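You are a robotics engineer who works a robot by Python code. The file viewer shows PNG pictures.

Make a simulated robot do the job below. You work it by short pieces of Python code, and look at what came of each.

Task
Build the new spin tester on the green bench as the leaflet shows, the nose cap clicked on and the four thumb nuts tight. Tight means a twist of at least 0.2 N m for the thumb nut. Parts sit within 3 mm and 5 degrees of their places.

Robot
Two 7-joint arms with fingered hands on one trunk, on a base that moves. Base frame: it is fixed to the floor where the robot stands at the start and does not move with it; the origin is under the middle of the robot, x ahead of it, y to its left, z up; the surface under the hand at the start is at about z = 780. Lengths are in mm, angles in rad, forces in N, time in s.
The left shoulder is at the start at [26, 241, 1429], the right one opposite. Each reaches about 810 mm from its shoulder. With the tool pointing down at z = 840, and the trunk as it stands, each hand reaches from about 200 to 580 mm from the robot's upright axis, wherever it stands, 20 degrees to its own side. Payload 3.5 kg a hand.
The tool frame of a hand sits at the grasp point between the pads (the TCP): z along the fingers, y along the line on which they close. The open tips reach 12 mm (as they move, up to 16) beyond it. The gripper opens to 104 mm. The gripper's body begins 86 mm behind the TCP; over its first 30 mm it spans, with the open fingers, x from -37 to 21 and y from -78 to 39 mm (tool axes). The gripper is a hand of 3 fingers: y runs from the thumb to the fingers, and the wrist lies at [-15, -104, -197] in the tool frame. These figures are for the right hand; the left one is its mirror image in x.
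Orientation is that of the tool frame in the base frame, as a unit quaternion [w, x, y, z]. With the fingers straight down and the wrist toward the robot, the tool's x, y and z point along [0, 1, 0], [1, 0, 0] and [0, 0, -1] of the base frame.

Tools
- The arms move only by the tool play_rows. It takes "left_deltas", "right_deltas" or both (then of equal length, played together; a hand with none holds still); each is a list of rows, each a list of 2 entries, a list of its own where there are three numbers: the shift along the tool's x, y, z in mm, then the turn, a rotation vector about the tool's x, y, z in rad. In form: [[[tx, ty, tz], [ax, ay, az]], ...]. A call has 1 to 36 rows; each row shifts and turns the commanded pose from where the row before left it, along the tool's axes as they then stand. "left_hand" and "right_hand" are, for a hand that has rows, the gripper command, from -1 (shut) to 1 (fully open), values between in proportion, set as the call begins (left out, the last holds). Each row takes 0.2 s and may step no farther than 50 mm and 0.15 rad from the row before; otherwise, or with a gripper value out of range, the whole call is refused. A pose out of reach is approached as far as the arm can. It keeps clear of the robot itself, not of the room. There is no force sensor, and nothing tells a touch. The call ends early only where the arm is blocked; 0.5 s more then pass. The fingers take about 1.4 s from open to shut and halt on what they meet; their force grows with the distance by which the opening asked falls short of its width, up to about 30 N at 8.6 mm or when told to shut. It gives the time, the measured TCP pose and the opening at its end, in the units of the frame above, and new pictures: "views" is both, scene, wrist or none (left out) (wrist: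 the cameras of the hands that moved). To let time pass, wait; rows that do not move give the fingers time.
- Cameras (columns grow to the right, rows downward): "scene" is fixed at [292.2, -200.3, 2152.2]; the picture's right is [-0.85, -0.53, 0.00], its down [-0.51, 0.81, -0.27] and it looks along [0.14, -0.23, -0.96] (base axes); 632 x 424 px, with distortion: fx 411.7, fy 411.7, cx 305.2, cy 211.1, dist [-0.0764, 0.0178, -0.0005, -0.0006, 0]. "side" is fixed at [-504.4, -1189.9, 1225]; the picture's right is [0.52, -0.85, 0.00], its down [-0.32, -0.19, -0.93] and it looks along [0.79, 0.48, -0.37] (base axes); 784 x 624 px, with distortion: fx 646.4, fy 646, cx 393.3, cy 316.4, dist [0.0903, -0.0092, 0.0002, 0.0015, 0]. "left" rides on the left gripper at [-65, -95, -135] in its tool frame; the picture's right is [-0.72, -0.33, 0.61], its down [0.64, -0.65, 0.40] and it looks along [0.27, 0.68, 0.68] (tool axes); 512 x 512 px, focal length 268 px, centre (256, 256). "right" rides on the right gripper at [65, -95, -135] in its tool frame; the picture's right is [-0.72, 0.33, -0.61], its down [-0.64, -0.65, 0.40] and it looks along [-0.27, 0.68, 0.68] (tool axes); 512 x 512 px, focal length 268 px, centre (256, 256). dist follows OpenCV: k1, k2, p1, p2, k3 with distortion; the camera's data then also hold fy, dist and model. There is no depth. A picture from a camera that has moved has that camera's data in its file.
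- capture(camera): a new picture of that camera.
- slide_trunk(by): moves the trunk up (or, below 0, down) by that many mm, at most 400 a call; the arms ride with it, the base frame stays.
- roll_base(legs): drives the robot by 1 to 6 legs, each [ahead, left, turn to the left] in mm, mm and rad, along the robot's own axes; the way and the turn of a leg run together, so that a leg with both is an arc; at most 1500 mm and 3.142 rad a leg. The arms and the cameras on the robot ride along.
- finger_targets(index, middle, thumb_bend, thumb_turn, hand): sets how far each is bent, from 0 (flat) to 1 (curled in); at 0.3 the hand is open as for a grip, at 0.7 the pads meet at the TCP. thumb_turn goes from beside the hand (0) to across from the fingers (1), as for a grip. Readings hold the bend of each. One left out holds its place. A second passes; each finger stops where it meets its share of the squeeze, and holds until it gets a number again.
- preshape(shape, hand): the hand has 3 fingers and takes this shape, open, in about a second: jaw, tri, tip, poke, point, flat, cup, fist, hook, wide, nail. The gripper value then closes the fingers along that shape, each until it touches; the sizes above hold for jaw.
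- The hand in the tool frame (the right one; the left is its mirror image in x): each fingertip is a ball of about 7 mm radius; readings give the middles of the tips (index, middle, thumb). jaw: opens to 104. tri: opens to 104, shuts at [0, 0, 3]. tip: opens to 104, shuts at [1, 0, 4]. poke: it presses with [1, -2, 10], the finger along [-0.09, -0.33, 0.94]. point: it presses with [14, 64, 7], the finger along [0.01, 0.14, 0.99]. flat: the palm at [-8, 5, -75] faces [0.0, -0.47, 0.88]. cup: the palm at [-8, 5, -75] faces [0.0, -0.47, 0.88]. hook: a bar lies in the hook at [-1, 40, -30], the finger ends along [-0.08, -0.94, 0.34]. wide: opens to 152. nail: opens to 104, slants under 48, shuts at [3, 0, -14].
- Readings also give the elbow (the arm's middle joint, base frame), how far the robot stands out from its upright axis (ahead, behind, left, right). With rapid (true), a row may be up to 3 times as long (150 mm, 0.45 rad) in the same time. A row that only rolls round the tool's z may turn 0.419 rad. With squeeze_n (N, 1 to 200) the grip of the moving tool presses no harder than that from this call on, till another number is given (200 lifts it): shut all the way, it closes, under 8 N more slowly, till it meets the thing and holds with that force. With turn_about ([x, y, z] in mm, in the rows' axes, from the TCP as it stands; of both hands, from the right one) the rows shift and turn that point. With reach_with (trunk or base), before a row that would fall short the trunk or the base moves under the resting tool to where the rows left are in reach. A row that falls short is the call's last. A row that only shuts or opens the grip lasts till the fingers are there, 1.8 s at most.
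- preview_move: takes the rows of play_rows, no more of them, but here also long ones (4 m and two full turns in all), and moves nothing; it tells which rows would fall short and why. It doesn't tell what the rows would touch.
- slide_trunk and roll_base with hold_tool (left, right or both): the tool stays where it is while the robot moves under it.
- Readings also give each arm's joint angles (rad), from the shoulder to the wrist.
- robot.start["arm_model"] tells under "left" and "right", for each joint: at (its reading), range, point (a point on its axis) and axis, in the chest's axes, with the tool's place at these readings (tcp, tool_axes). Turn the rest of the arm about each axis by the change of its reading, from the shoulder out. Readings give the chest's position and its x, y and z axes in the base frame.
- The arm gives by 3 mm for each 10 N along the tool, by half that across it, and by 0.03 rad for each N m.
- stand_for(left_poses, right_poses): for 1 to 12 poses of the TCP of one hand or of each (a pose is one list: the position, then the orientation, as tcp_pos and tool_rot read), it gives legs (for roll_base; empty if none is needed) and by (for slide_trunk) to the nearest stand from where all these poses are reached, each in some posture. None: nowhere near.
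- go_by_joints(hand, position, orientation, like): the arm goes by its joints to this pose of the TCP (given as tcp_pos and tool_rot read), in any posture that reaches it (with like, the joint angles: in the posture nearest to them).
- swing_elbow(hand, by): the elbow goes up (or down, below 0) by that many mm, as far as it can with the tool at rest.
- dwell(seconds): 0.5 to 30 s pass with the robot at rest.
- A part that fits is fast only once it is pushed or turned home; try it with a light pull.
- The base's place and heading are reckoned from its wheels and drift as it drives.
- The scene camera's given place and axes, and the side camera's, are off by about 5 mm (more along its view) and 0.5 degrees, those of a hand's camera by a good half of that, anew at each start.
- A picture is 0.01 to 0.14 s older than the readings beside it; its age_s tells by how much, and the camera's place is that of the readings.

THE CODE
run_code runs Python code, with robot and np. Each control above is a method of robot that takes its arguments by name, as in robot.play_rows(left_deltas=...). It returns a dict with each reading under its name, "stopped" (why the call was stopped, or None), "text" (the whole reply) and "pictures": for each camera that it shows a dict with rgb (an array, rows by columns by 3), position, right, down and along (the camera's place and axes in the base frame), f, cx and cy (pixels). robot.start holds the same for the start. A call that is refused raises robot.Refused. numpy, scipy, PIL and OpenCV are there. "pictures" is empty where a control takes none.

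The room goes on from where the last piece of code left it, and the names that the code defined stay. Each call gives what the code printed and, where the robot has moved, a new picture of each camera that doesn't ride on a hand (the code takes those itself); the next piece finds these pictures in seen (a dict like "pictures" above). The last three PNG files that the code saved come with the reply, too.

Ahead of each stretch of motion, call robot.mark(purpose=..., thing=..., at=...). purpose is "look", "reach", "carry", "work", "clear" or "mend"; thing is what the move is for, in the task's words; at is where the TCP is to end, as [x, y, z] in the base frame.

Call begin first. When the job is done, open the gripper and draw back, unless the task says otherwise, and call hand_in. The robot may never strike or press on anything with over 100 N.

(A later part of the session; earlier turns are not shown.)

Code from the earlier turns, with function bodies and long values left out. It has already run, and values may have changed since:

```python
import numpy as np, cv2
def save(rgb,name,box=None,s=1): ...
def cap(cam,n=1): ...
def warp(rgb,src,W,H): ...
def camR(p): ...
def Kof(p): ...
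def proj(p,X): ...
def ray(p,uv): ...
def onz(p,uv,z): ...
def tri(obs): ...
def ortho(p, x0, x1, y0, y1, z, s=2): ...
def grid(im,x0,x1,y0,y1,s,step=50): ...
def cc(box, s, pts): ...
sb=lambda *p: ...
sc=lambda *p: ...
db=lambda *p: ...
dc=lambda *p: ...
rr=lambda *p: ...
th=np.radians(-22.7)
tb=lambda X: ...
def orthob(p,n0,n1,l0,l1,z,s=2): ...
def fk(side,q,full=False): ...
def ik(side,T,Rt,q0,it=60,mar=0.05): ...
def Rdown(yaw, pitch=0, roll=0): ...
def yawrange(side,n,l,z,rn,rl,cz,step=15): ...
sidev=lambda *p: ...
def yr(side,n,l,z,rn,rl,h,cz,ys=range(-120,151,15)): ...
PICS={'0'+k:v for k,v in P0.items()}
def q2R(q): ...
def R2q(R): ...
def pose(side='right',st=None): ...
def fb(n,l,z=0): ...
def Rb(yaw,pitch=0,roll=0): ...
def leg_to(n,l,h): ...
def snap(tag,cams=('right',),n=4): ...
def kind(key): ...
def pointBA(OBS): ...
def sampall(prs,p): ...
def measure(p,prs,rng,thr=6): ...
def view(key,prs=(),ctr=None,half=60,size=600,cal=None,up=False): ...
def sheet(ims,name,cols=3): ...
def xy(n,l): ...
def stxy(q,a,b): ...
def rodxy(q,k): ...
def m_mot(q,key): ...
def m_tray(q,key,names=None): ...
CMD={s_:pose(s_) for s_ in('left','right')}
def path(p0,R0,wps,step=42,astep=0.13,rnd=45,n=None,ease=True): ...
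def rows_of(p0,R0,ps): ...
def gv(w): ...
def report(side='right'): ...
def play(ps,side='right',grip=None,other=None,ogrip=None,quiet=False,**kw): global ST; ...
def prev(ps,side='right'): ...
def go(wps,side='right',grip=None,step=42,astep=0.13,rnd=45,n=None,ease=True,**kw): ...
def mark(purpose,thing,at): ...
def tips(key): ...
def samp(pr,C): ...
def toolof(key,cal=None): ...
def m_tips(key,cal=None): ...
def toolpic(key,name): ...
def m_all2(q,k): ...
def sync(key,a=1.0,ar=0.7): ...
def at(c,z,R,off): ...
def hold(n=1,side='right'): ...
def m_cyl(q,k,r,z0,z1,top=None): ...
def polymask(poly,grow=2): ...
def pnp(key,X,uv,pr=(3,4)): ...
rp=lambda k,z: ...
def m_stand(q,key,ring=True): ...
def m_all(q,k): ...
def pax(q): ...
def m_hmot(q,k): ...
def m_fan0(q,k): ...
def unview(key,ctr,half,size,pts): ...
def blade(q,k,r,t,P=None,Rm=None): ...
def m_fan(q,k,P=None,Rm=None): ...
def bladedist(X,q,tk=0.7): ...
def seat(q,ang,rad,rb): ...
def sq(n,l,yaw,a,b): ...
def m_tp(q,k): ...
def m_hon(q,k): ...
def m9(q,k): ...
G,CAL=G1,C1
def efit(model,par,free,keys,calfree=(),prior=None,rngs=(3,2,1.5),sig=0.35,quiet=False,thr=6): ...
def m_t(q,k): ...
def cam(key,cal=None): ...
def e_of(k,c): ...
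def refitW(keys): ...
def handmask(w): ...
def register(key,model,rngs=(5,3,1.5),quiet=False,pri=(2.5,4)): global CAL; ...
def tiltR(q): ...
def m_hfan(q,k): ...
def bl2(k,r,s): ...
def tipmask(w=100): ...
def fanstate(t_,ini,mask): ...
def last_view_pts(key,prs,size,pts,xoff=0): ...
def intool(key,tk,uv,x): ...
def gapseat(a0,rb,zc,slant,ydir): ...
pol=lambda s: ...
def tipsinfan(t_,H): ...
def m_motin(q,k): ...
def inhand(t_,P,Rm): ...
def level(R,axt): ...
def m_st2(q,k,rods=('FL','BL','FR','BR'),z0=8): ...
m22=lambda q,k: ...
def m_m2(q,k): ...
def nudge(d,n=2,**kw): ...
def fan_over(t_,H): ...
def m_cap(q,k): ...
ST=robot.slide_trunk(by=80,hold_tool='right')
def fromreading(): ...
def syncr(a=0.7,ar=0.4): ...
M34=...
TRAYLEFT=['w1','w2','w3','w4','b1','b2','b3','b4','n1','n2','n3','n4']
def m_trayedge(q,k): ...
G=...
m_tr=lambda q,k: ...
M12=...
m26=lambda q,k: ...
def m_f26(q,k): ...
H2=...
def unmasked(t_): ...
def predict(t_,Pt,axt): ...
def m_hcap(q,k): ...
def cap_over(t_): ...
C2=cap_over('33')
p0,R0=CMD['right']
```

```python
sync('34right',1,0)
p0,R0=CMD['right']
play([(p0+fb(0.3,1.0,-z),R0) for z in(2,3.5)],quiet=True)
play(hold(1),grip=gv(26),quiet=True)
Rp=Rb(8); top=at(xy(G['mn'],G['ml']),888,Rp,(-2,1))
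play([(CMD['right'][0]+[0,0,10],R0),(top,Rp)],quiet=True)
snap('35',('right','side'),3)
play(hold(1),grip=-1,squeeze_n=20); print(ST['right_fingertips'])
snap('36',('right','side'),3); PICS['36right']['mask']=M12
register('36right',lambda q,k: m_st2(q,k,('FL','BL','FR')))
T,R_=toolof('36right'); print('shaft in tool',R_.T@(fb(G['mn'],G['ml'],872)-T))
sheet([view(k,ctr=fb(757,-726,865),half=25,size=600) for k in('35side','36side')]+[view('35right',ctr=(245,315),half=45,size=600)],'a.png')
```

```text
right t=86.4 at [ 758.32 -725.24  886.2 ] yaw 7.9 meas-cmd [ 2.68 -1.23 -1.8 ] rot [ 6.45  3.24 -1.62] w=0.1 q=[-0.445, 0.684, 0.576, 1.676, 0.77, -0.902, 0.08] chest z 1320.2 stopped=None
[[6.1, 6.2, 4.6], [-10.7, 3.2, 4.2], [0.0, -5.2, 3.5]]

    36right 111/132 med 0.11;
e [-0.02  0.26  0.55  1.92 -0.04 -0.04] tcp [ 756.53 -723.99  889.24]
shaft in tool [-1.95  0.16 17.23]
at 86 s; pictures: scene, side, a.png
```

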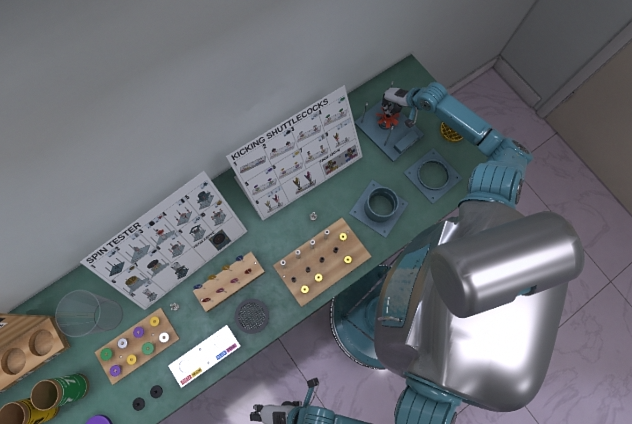

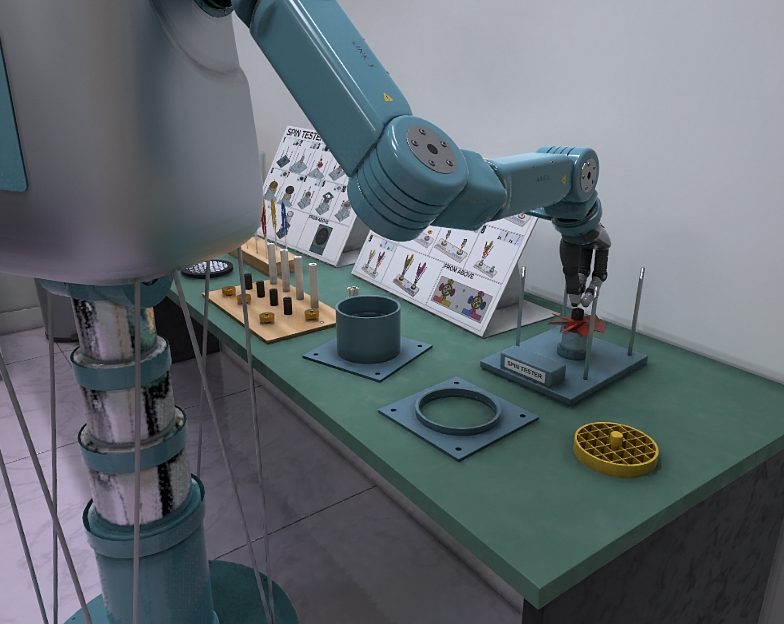

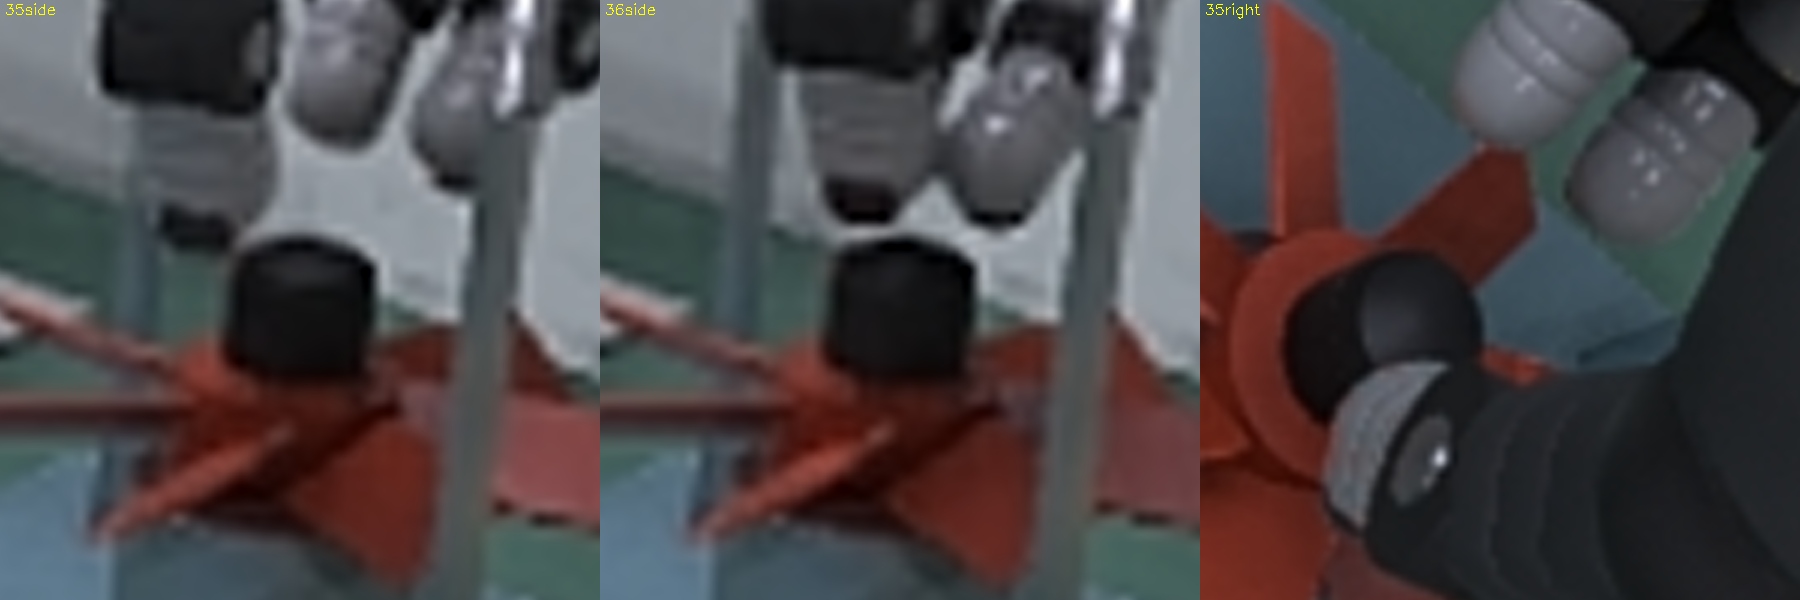

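```python
def m_capS(q,k):
    P,ax=pax(q)
    if kind(k)=='side': return [('o',P,ax,q['cr'],(-60,60),12),('a',P+2*ax,P+8*ax,q['cr'])]
    return [('o',P,ax,q['cr'],(-75,30),12),('o',P+q['ch_']*ax,ax,q['ctr'],(-220,0),18)]
CAL['e_35right']=CAL['e_36right'].copy(); PICS['35right']['mask']=M34
register('35right',lambda q,k: m_st2(q,k,('FL','BL','FR')),quiet=True)
C3,_=efit(m_capS,dict(C2,pn=757,pl=-726,pz=858,tn=0,tl=0),['pn','pl','pz'],[unmasked('35'),'35side'],rngs=(2.5,1.5),thr=3)
sync('36right',1,0.3); p0,R0=CMD['right']
mark('work','nose cap',p0+[0,0,-12])
d=fb(C3['pn']-G['mn'],C3['pl']-G['ml'],0)
play([(p0+d+[0,0,-z],R0) for z in(4,7,10,13,16,19,19)]); print(ST['right_fingertips'])
snap('37',('right','side'),3); PICS['37right']['mask']=M12
register('37right',lambda q,k: m_st2(q,k,('FL','BL','FR')))
C4,_=efit(m_capS,C3,['pz'],['37side'],rngs=(2.5,1.5),thr=3)
sheet([view(k,ctr=fb(757,-726,865),half=25,size=600) for k in('35side','37side')]+[view('37right',ctr=(245,315),half=45,size=600)],'a.png')
```

```text
pn=757.08(0.21)  pl=-726.12(0.12)  pz=856.95(0.25)
    u35right 30/30 med 0.11;    35side 32/32 med 0.06;
right t=87.9 at [ 758.55 -723.73  878.2 ] yaw 7.9 meas-cmd [1.84 0.52 7.96] rot [ -4.05 -10.75  -1.62] w=0.1 q=[-0.426, 0.674, 0.553, 1.648, 0.749, -0.869, 0.072] chest z 1321.0 stopped=None
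[[1.4, 5.2, 2.9], [-10.0, 1.0, 2.6], [-2.0, -2.7, 1.9]]

    37right 113/132 med 0.10;
e [ 0.77  0.13  0.69 -0.43 -0.32 -0.68] tcp [ 757.53 -723.38  881.26]
pz=855.99(0.29)
    37side 32/32 med 0.07;
at 88 s; pictures: scene, side, a.png
```

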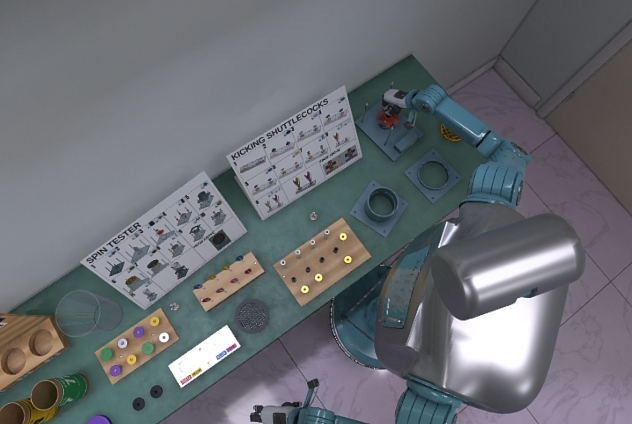

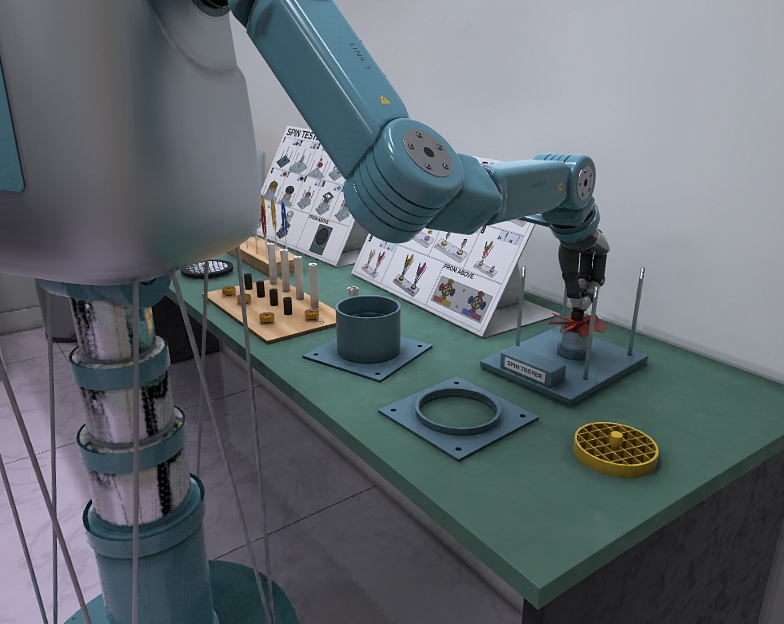

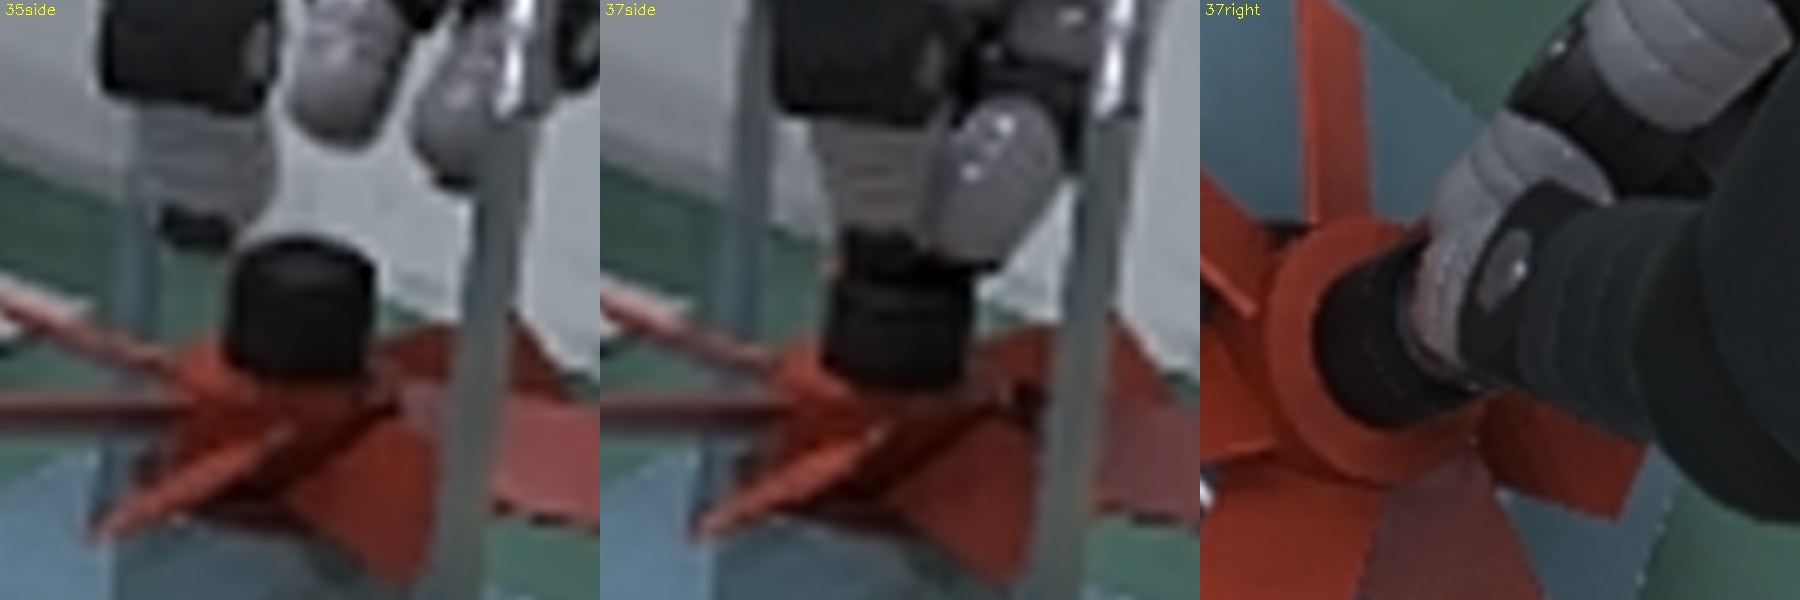

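```python
p0,R0=CMD['right']
play([(p0+[0,0,z],R0) for z in(8,16)],quiet=True)
play(hold(1),grip=gv(26),quiet=True)
snap('38',('right','side'),3); PICS['38right']['mask']=M34
register('38right',lambda q,k: m_st2(q,k,('FL','BL','FR')))
C4,_=efit(m_capS,C3,['pn','pl','pz'],[unmasked('38'),'38side'],rngs=(2.5,1.5),thr=3)
sync('38right',1,0.3)
tg=at(xy(C4['pn'],C4['pl']),868,Rp,(-2.6,1))
play([(tg+[0,0,z],Rp) for z in(9,3,0)],quiet=True)
play(hold(1),grip=-1,squeeze_n=5)
snap('39',('right','side'),3)
p0,R0=CMD['right']
play([(p0+[0,0,z],R0) for z in(2.5,5,6)])
snap('40',('right','side'),3)
for t_ in('39','40'):
    PICS[t_+'right']['mask']=M12; register(t_+'right',lambda q,k: m_st2(q,k,('FL','BL','FR')))
    H3,_=efit(m_hfan,H2,['fn','fl','fz','tn','tl','ph'],[t_+'right',t_+'side'],rngs=(5,3,2,1.5),prior=dict(tn=(0,100),tl=(0,100)))
sheet([view(k,ctr=fb(757,-726,845),half=32,size=600) for k in('38side','39side','40side')]+[view(k,ctr=(235,315),half=55,size=600) for k in('38right','39right','40right')],'a.png')
```

```text
38right 116/132 med 0.13;
e [-0.23 -0.14  1.27  1.12 -0.32 -1.37] tcp [ 757.35 -723.34  885.48]
pn=757.16(0.21)  pl=-725.80(0.12)  pz=855.93(0.24)
    u38right 30/30 med 0.08;    38side 32/32 med 0.08;
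right t=92.0 at [ 756.89 -721.83  864.7 ] yaw 8.0 meas-cmd [ 1.08  1.54 -3.3 ] rot [-1.74  0.99 -0.04] w=8.7 q=[-0.426, 0.66, 0.539, 1.63, 0.744, -0.85, 0.061] chest z 1319.3 stopped=None
right t=93.0 at [ 757.17 -723.01  870.9 ] yaw 8.0 meas-cmd [ 1.36  0.36 -3.1 ] rot [-1.74  0.99 -0.04] w=11.7 q=[-0.431, 0.665, 0.548, 1.642, 0.749, -0.864, 0.068] chest z 1319.3 stopped=None

    39right 110/132 med 0.13;
e [-0.02 -0.47 -0.22 -0.21  0.16 -0.1 ] tcp [ 753.98 -723.56  868.17]
fn=755.92(0.08)  fl=-726.15(0.06)  fz=855.98(0.10)  tn=-26.92(2.80)  tl=-10.01(3.58)  ph=40.75(0.14)
    39right 161/286 med 0.19;    39side 239/286 med 0.41;

    40right 110/132 med 0.10;
e [-0.75  0.14  0.31  0.45 -0.21 -0.36] tcp [ 754.58 -723.96  873.48]
fn=757.10(0.08)  fl=-726.49(0.06)  fz=860.90(0.10)  tn=-28.27(2.70)  tl=-8.08(3.31)  ph=42.09(0.13)
    40right 157/286 med 0.20;    40side 234/286 med 0.29;
at 93 s; pictures: scene, side, a.png
```

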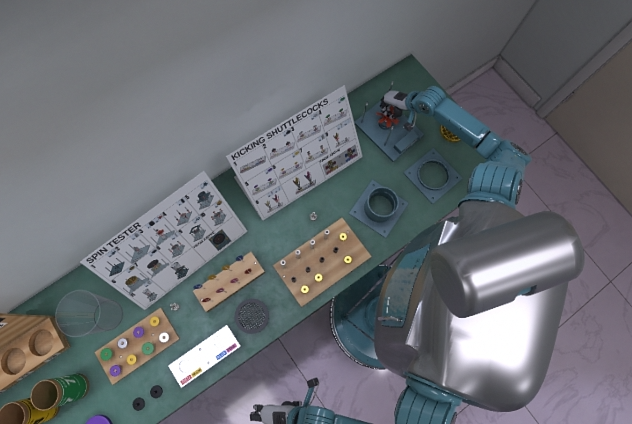

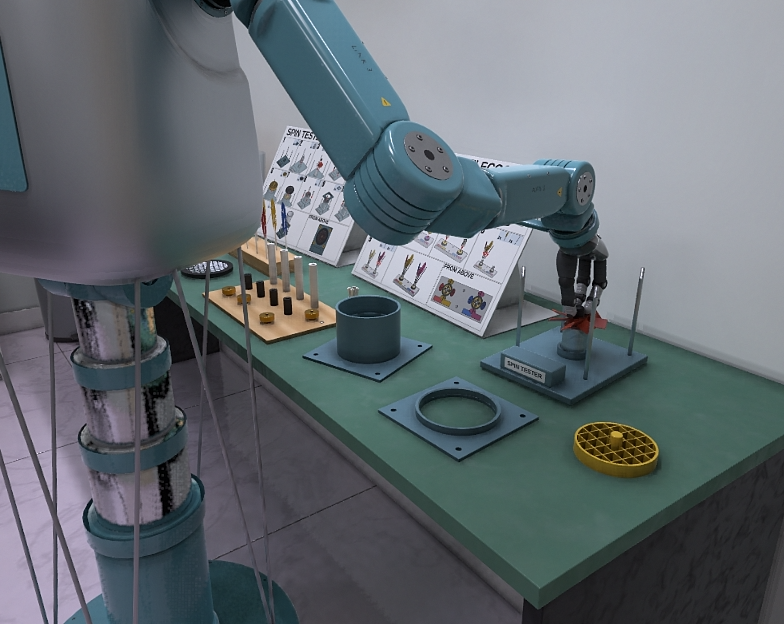

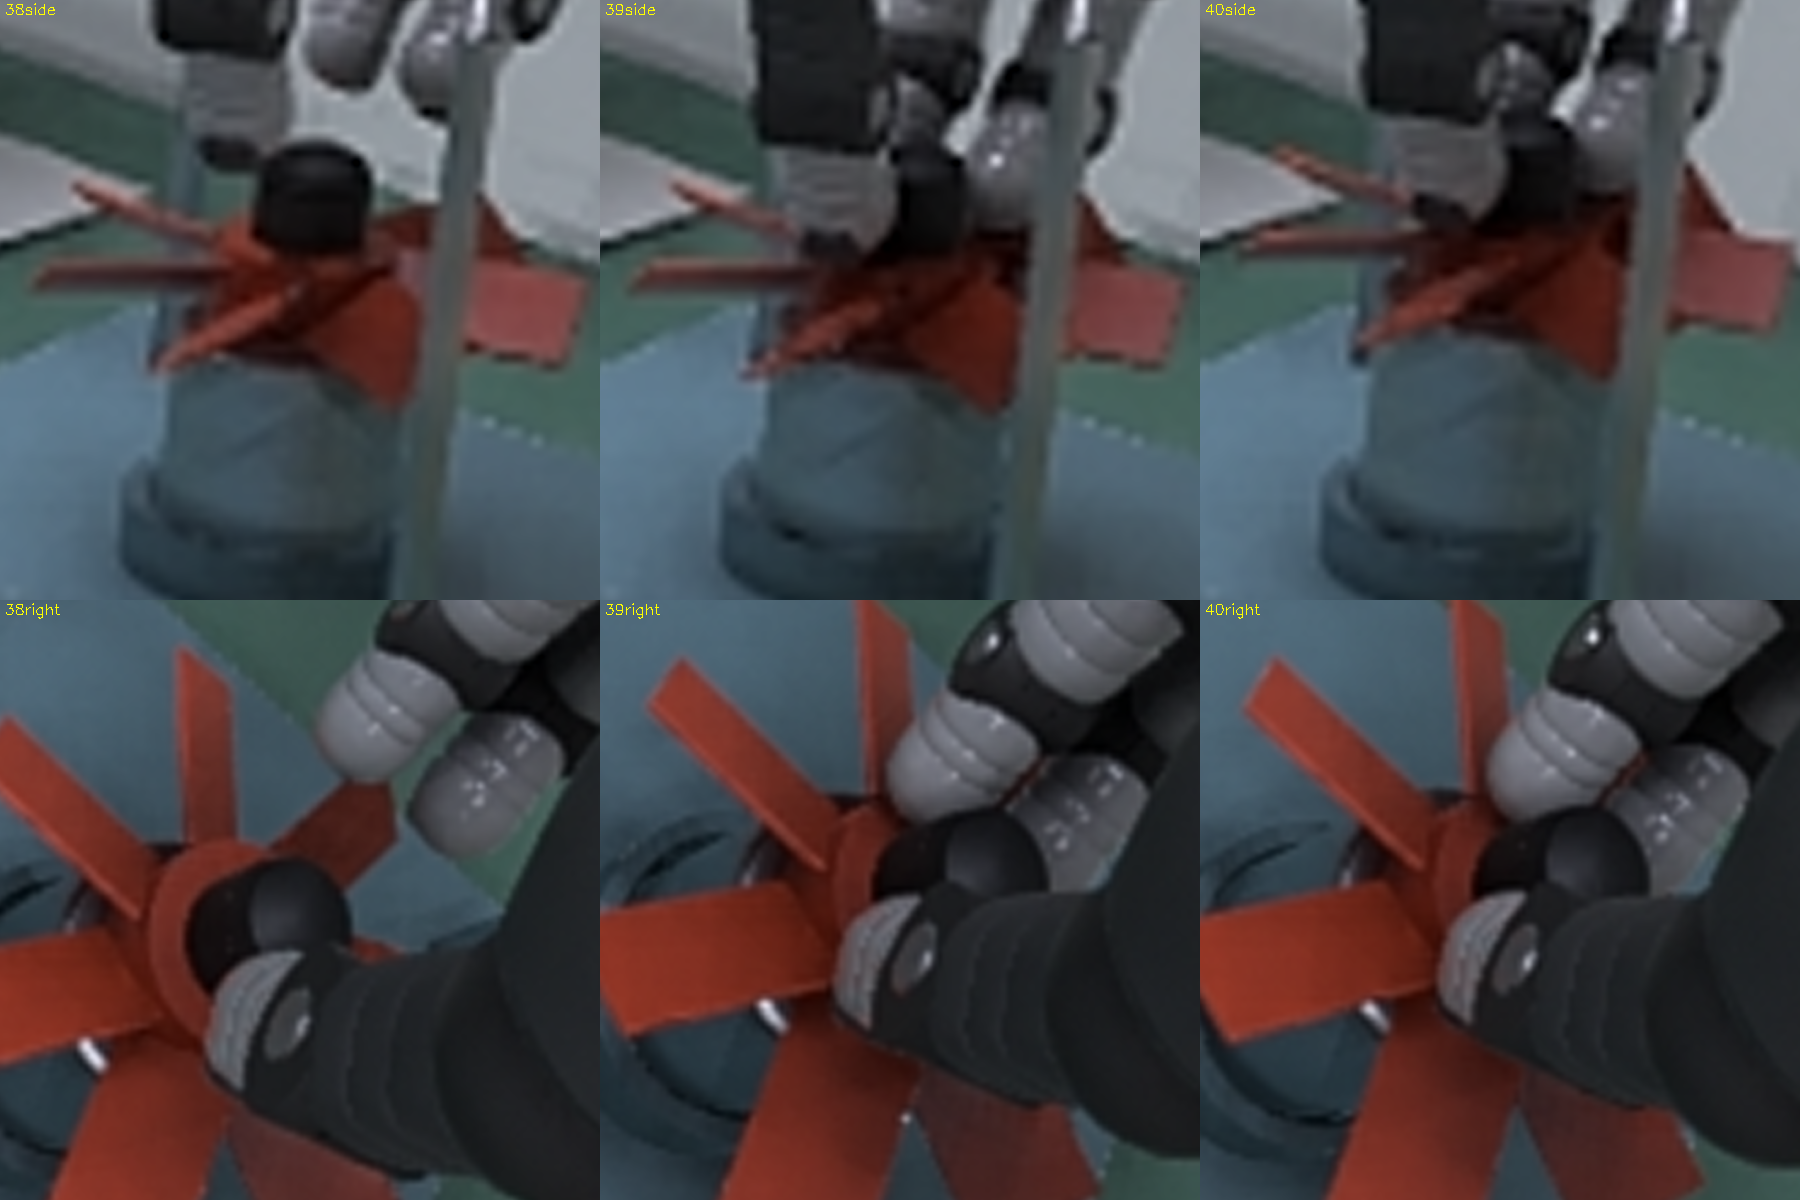

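```python
p0,R0=CMD['right']
play([(p0+fb(0.3,0.3,-z),R0) for z in(3.5,6.5)],quiet=True)
mark('clear','nose cap',p0+[0,0,95])
play(hold(1),grip=gv(32),quiet=True)
def via_to_tray(tgt,R,zs=965):
    p0=CMD['right'][0]
    return [(np.r_[p0[:2],zs+8],None),(fb(670,-520,zs),Rb(28)),(np.r_[(tgt+fb(45,-70))[:2],925],Rb(55)),(np.r_[tgt[:2],905],R),(tgt,R)]
def run(ps,**kw):
    t=prev(ps).split('\n')[0]
    if 'every row' not in t: raise RuntimeError(t)
    return play(ps,**kw)
OFF=(-2.6,1.0)
def to_part(name,thing,z,yaw,grip,zs=965,rnd=40):
    R=Rb(yaw); tgt=at(xy(G[name+'n'],G[name+'l']),z,R,OFF)
    mark('reach',thing,tgt)
    return run(path(*CMD['right'],via_to_tray(tgt,R,zs),step=46,rnd=rnd),grip=grip)
to_part('b4','black spacer',845,65,gv(32))
snap('41',('right','side'),3); PICS['41right']['mask']=M34
register('41right',m_tr)
H3,_=efit(m_hfan,H2,['fn','fl','fz','tn','tl','ph'],['41side'],rngs=(3,2,1.5),prior=dict(tn=(0,30),tl=(0,30),fn=(757,1),fl=(-725.8,1)))
sheet([view('41right',m_tr(G,'41right'),ctr=(256,256),half=256,size=1000),view('41side',ctr=fb(757,-726,845),half=45,size=1000)[:,100:900]],'a.png')
```

```text
right t=99.2 at [ 485.45 -303.04  840.7 ] yaw 64.8 meas-cmd [-0.82 -2.76 -4.3 ] rot [-0.04 -2.   -3.52] w=31.5 q=[-0.154, 0.363, -0.607, 2.072, 0.077, -1.047, 0.152] chest z 1319.3 stopped=None

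    41right 406/544 med 0.22;
e [-0.43 -1.23  1.63  2.87 -0.08  0.23] tcp [ 482.64 -302.9   842.94]
fn=757.73(0.79)  fl=-726.11(0.58)  fz=855.81(0.40)  tn=-20.98(4.71)  tl=-10.95(4.45)  ph=40.04(0.32)
    41side 262/286 med 0.26;
at 99 s; pictures: scene, side, a.png
```

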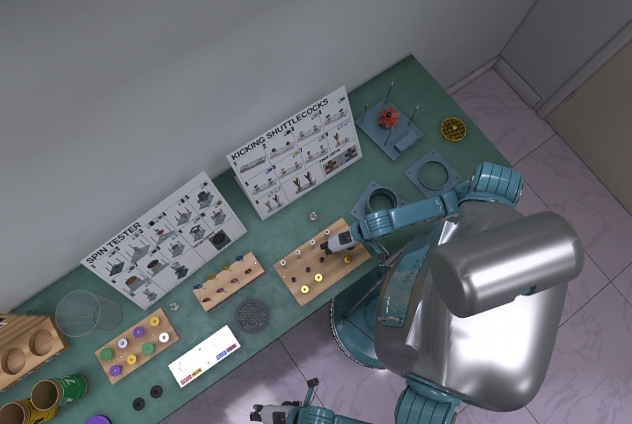

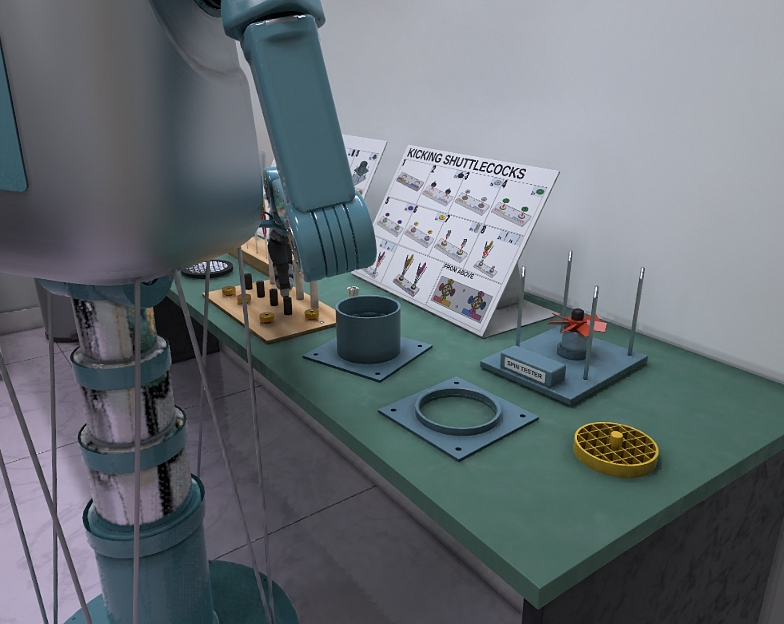

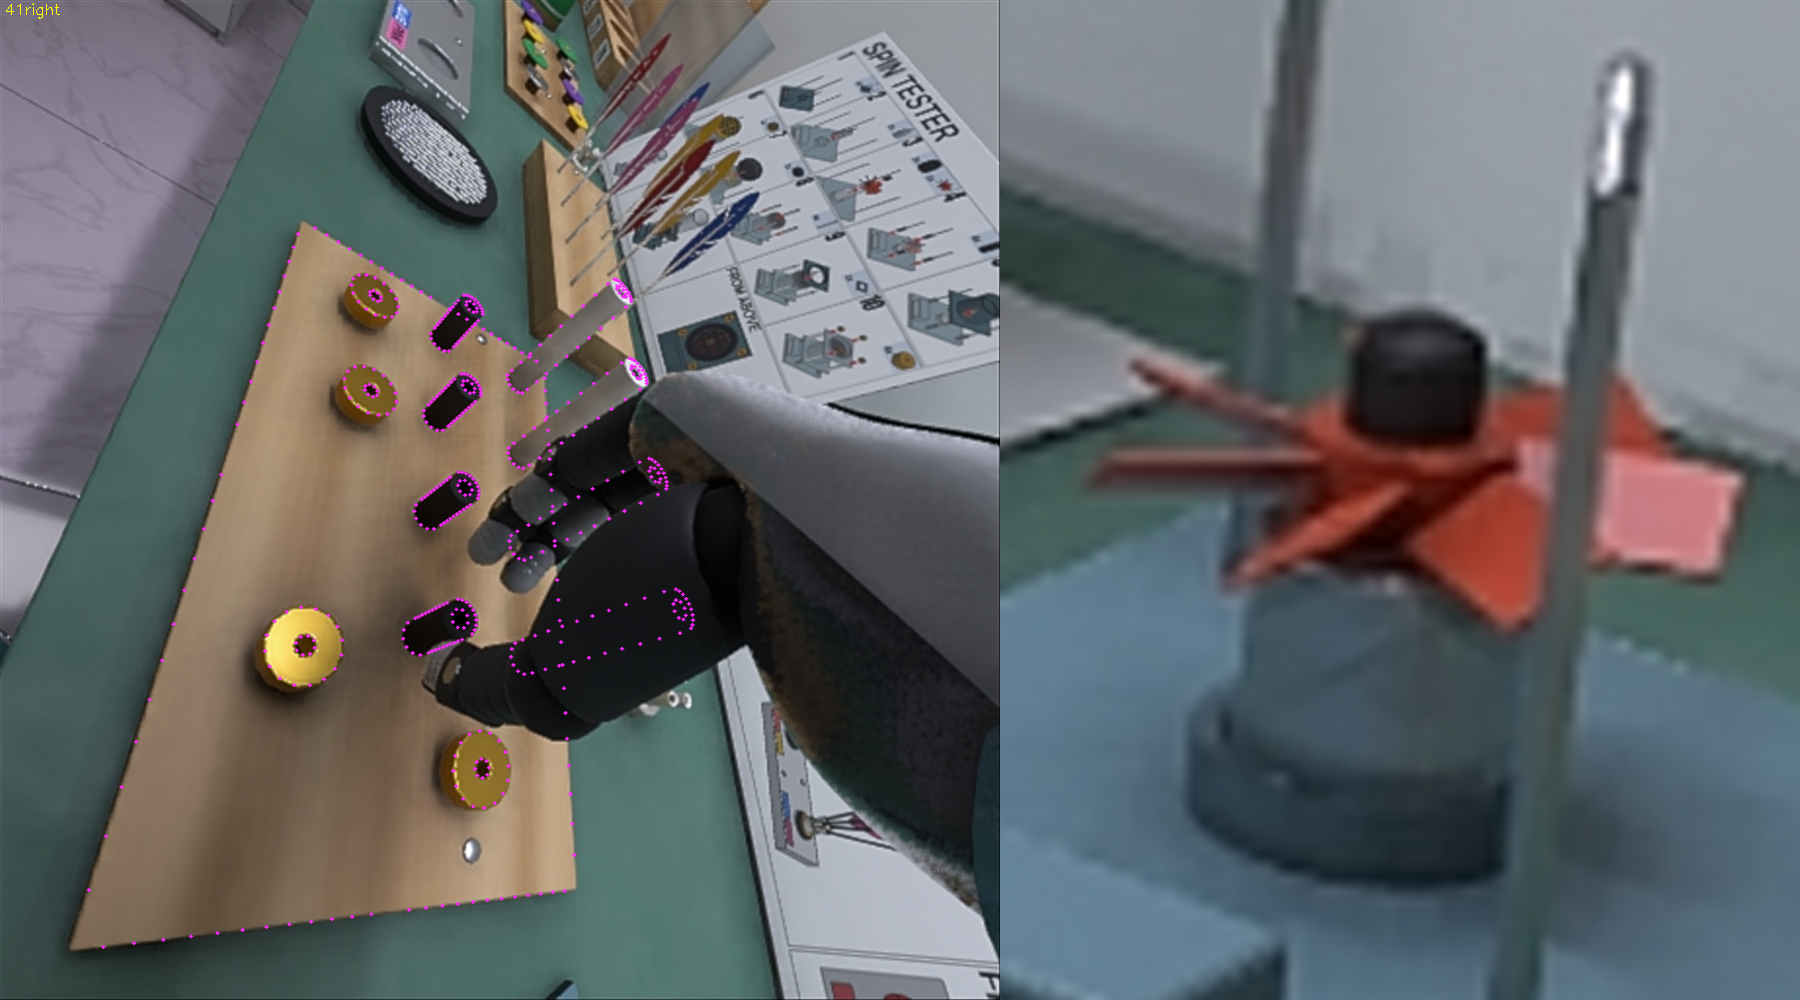

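```python
NK=[41]
def nk(): NK[0]+=1; return str(NK[0])
def descend_on(name,z,key,grip=None,off=OFF,yaw=None):
    sync(key,1,0.5); p0,R0=CMD['right']
    R=Rb(yaw) if yaw is not None else Rb(np.degrees(np.arctan2(R0[1,1],R0[0,1])-th))
    tgt=at(xy(G[name+'n'],G[name+'l']),z-1.3,R,off); h=p0[2]-tgt[2]
    play([(tgt+[0,0,h*f],R) for f in(0.68,0.33,0.1,0)],grip=grip,quiet=True)
def m_hsp(q,k):
    P,ax=pax(q); r=q['r']; H=q['H']
    if kind(k)=='side': return [('a',P+2*ax,P+(H-16)*ax,r),('o',P,ax,r,(-60,60),8)]
    return [('o',P,ax,r,(-80,-5),8),('a',P+3*ax,P+(H-13)*ax,r,(-1,)),('o',P+H*ax,ax,r,(-220,-110),10),('o',P+H*ax,ax,q['rc'],(-220,-20),10)]
descend_on('b4',816.5,'41right')
t1=nk(); snap(t1,('right',),2); PICS[t1+'right']['mask']=M34; register(t1+'right',m_tr)
T,R_=toolof(t1+'right'); print('spacer top in tool',R_.T@(fb(G['b4n'],G['b4l'],G['bz'])-T))
play(hold(1),grip=-1,squeeze_n=4); print(ST['right_fingertips'])
TRAYLEFT.remove('b4')
t2=nk(); snap(t2,('right',),4); PICS[t2+'right']['mask']=M12; register(t2+'right',m_tr)
S0=dict(pn=G['b4n'],pl=G['b4l'],pz=G['yz'],tn=0,tl=0,r=G['br'],H=G['bz']-G['yz'],rc=4.4)
sheet([view(unmasked(t),m_hsp(S0,'right'),ctr=(240,315),half=40,size=800) for t in(t1,t2)],'a.png')
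```

```text
42right 401/544 med 0.24;
e [-0.48 -1.1   0.94  1.29 -1.4  -0.99] tcp [ 488.49 -297.11  817.51]
spacer top in tool [-1.94 -2.8  -2.55]
right t=102.1 at [ 491.18 -296.52  815.1 ] yaw 64.8 meas-cmd [ 4.91  3.75 -0.1 ] rot [-0.04 -2.   -0.78] w=7.2 q=[-0.131, 0.344, -0.614, 1.962, 0.079, -0.965, 0.143] chest z 1319.3 stopped=None
[[5.7, 4.7, 4.4], [-10.7, 6.7, 3.5], [-0.1, -16.9, 2.9]]

    43right 373/500 med 0.21;
e [-0.64 -0.99  0.92  0.99 -1.9  -0.83] tcp [ 488.57 -297.04  817.79]
at 102 s; pictures: scene, side, a.png
```

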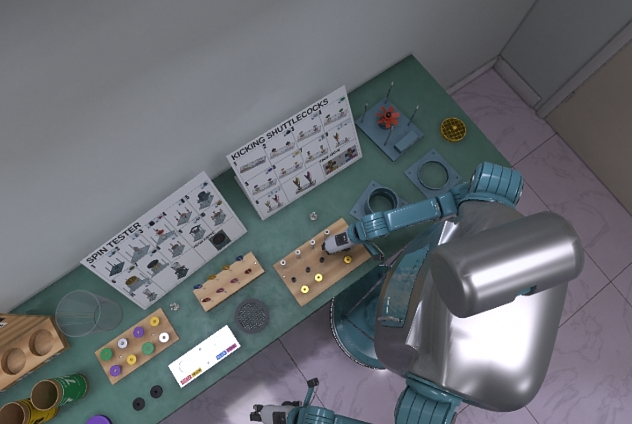

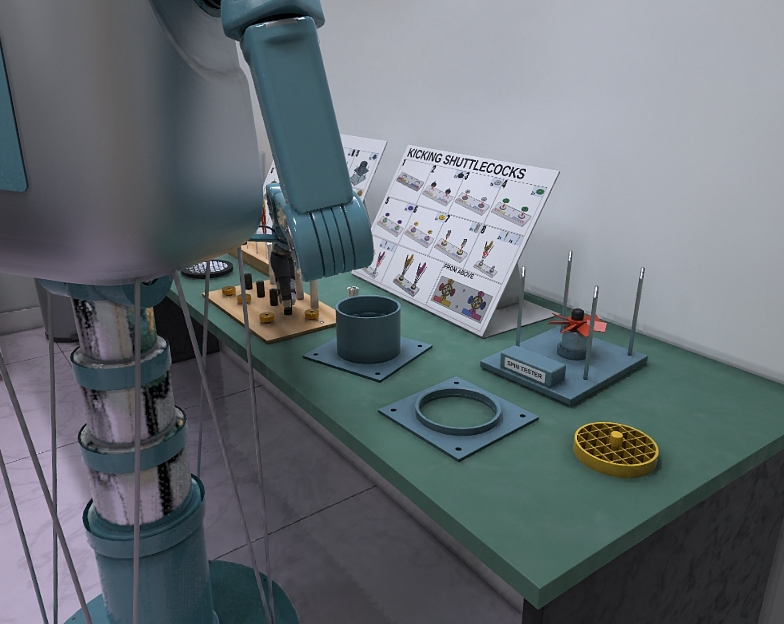

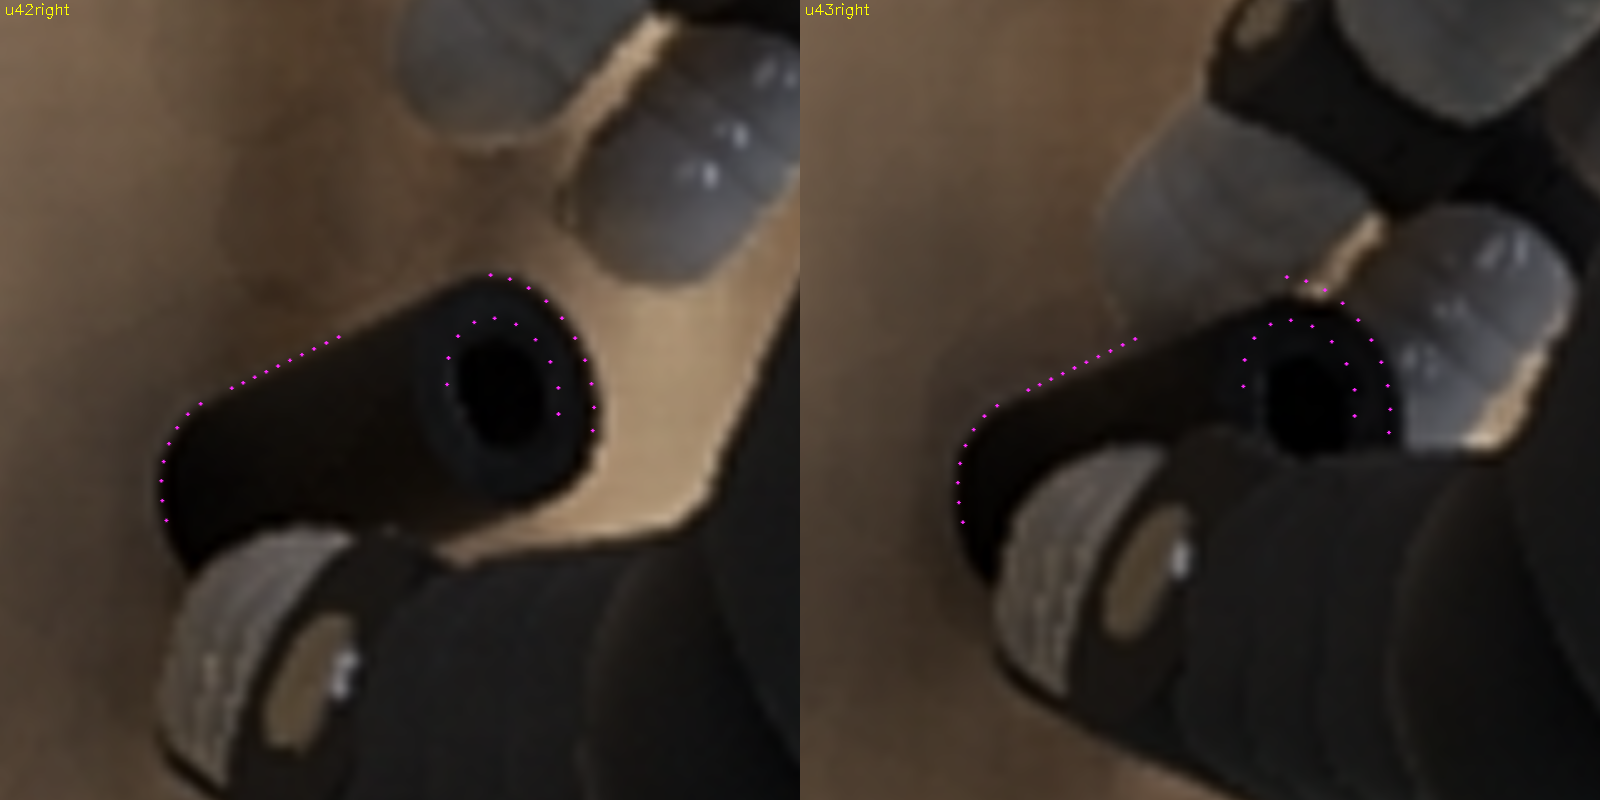

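```python
def m_hsp(q,k):
    P,ax=pax(q); r=q['r']; H=q['H']
    if kind(k)=='side': return [('a',P+2*ax,P+(H-16)*ax,r),('o',P,ax,r,(-60,60),8)]
    return [('o',P,ax,r,(-80,15),10),('a',P+3*ax,P+(H-13)*ax,r,(-1,)),('o',P+H*ax,ax,r,(-195,-110),10),('o',P+(H-1)*ax,ax,q['rc'],(-200,-10),10)]
S0['rc']=3.5
S1,_=efit(m_hsp,S0,['rc','r','H'],['u42right'],rngs=(2,1.5),thr=2)
S2,_=efit(m_hsp,S1,['pn','pl','tn','tl'],['u43right'],rngs=(3,2,1.5),thr=2,prior=dict(tn=(0,80),tl=(0,80)))
sheet([view('u42right',m_hsp(S1,'right'),ctr=(240,315),half=40,size=700),view('u43right',m_hsp(S2,'right'),ctr=(240,315),half=40,size=700)],'a.png')
def held(t_,S):
    P,ax=pax(S); T,R=toolof(t_+'right'); return R.T@(P-T),R.T@ax
Pt,axt=held('43',S2); print(Pt,axt)
def soft(ps,tgt,R,hs=(14,6,1.5,0)):
    return ps+[(tgt+[0,0,h],R) for h in hs]
def to_rod(rod,thing,gap,yaw,zc,lift=905):
    R=level(Rb(yaw),axt); tgt=np.r_[rodxy(G,rod),G['rz']+gap]-R@Pt; p0=CMD['right'][0]
    w=[(np.r_[p0[:2],lift],None),(np.r_[(p0+fb(45,-70))[:2],lift+35],Rb(55)),(fb(670,-520,zc),Rb(28)),(np.r_[tgt[:2],zc+10],R),(tgt+[0,0,25],R)]
    ps=soft(path(*CMD['right'],w,step=46,rnd=35),tgt,R)
    mark('carry',thing,tgt); return run(ps)
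sync('43right',0.6,0.3)
to_rod('BR','black spacer',8,6,1005,lift=915)
t3=nk(); snap(t3,('right','side'),4); PICS[t3+'right']['mask']=M12
sheet([view(t3+'right',m_st2(G,'right'),ctr=(256,256),half=256,size=1000),view(t3+'side',ctr=np.r_[rodxy(G,'BR'),950],half=35,size=1000)[:,100:900]],'b.png')
```

```text
rc=3.34(0.15)  r=7.08(0.09)  H=29.83(0.17)
    u42right 40/40 med 0.12;
pn=488.43(0.21)  pl=-301.03(0.22)  tn=54.37(10.48)  tl=-14.24(10.87)
    u43right 40/40 med 0.10;
[-1.54 -3.66 26.96] [-0.06  0.01 -1.  ]
right t=106.6 at [ 831.85 -775.35  969.7 ] yaw 6.2 meas-cmd [ 6.12  0.19 -2.93] rot [-1.64 -1.53  3.3 ] w=6.7 q=[-0.262, 0.876, 0.653, 1.503, 0.845, -1.068, -0.019] chest z 1319.3 stopped=None
at 107 s; pictures: scene, side, a.png, b.png
```

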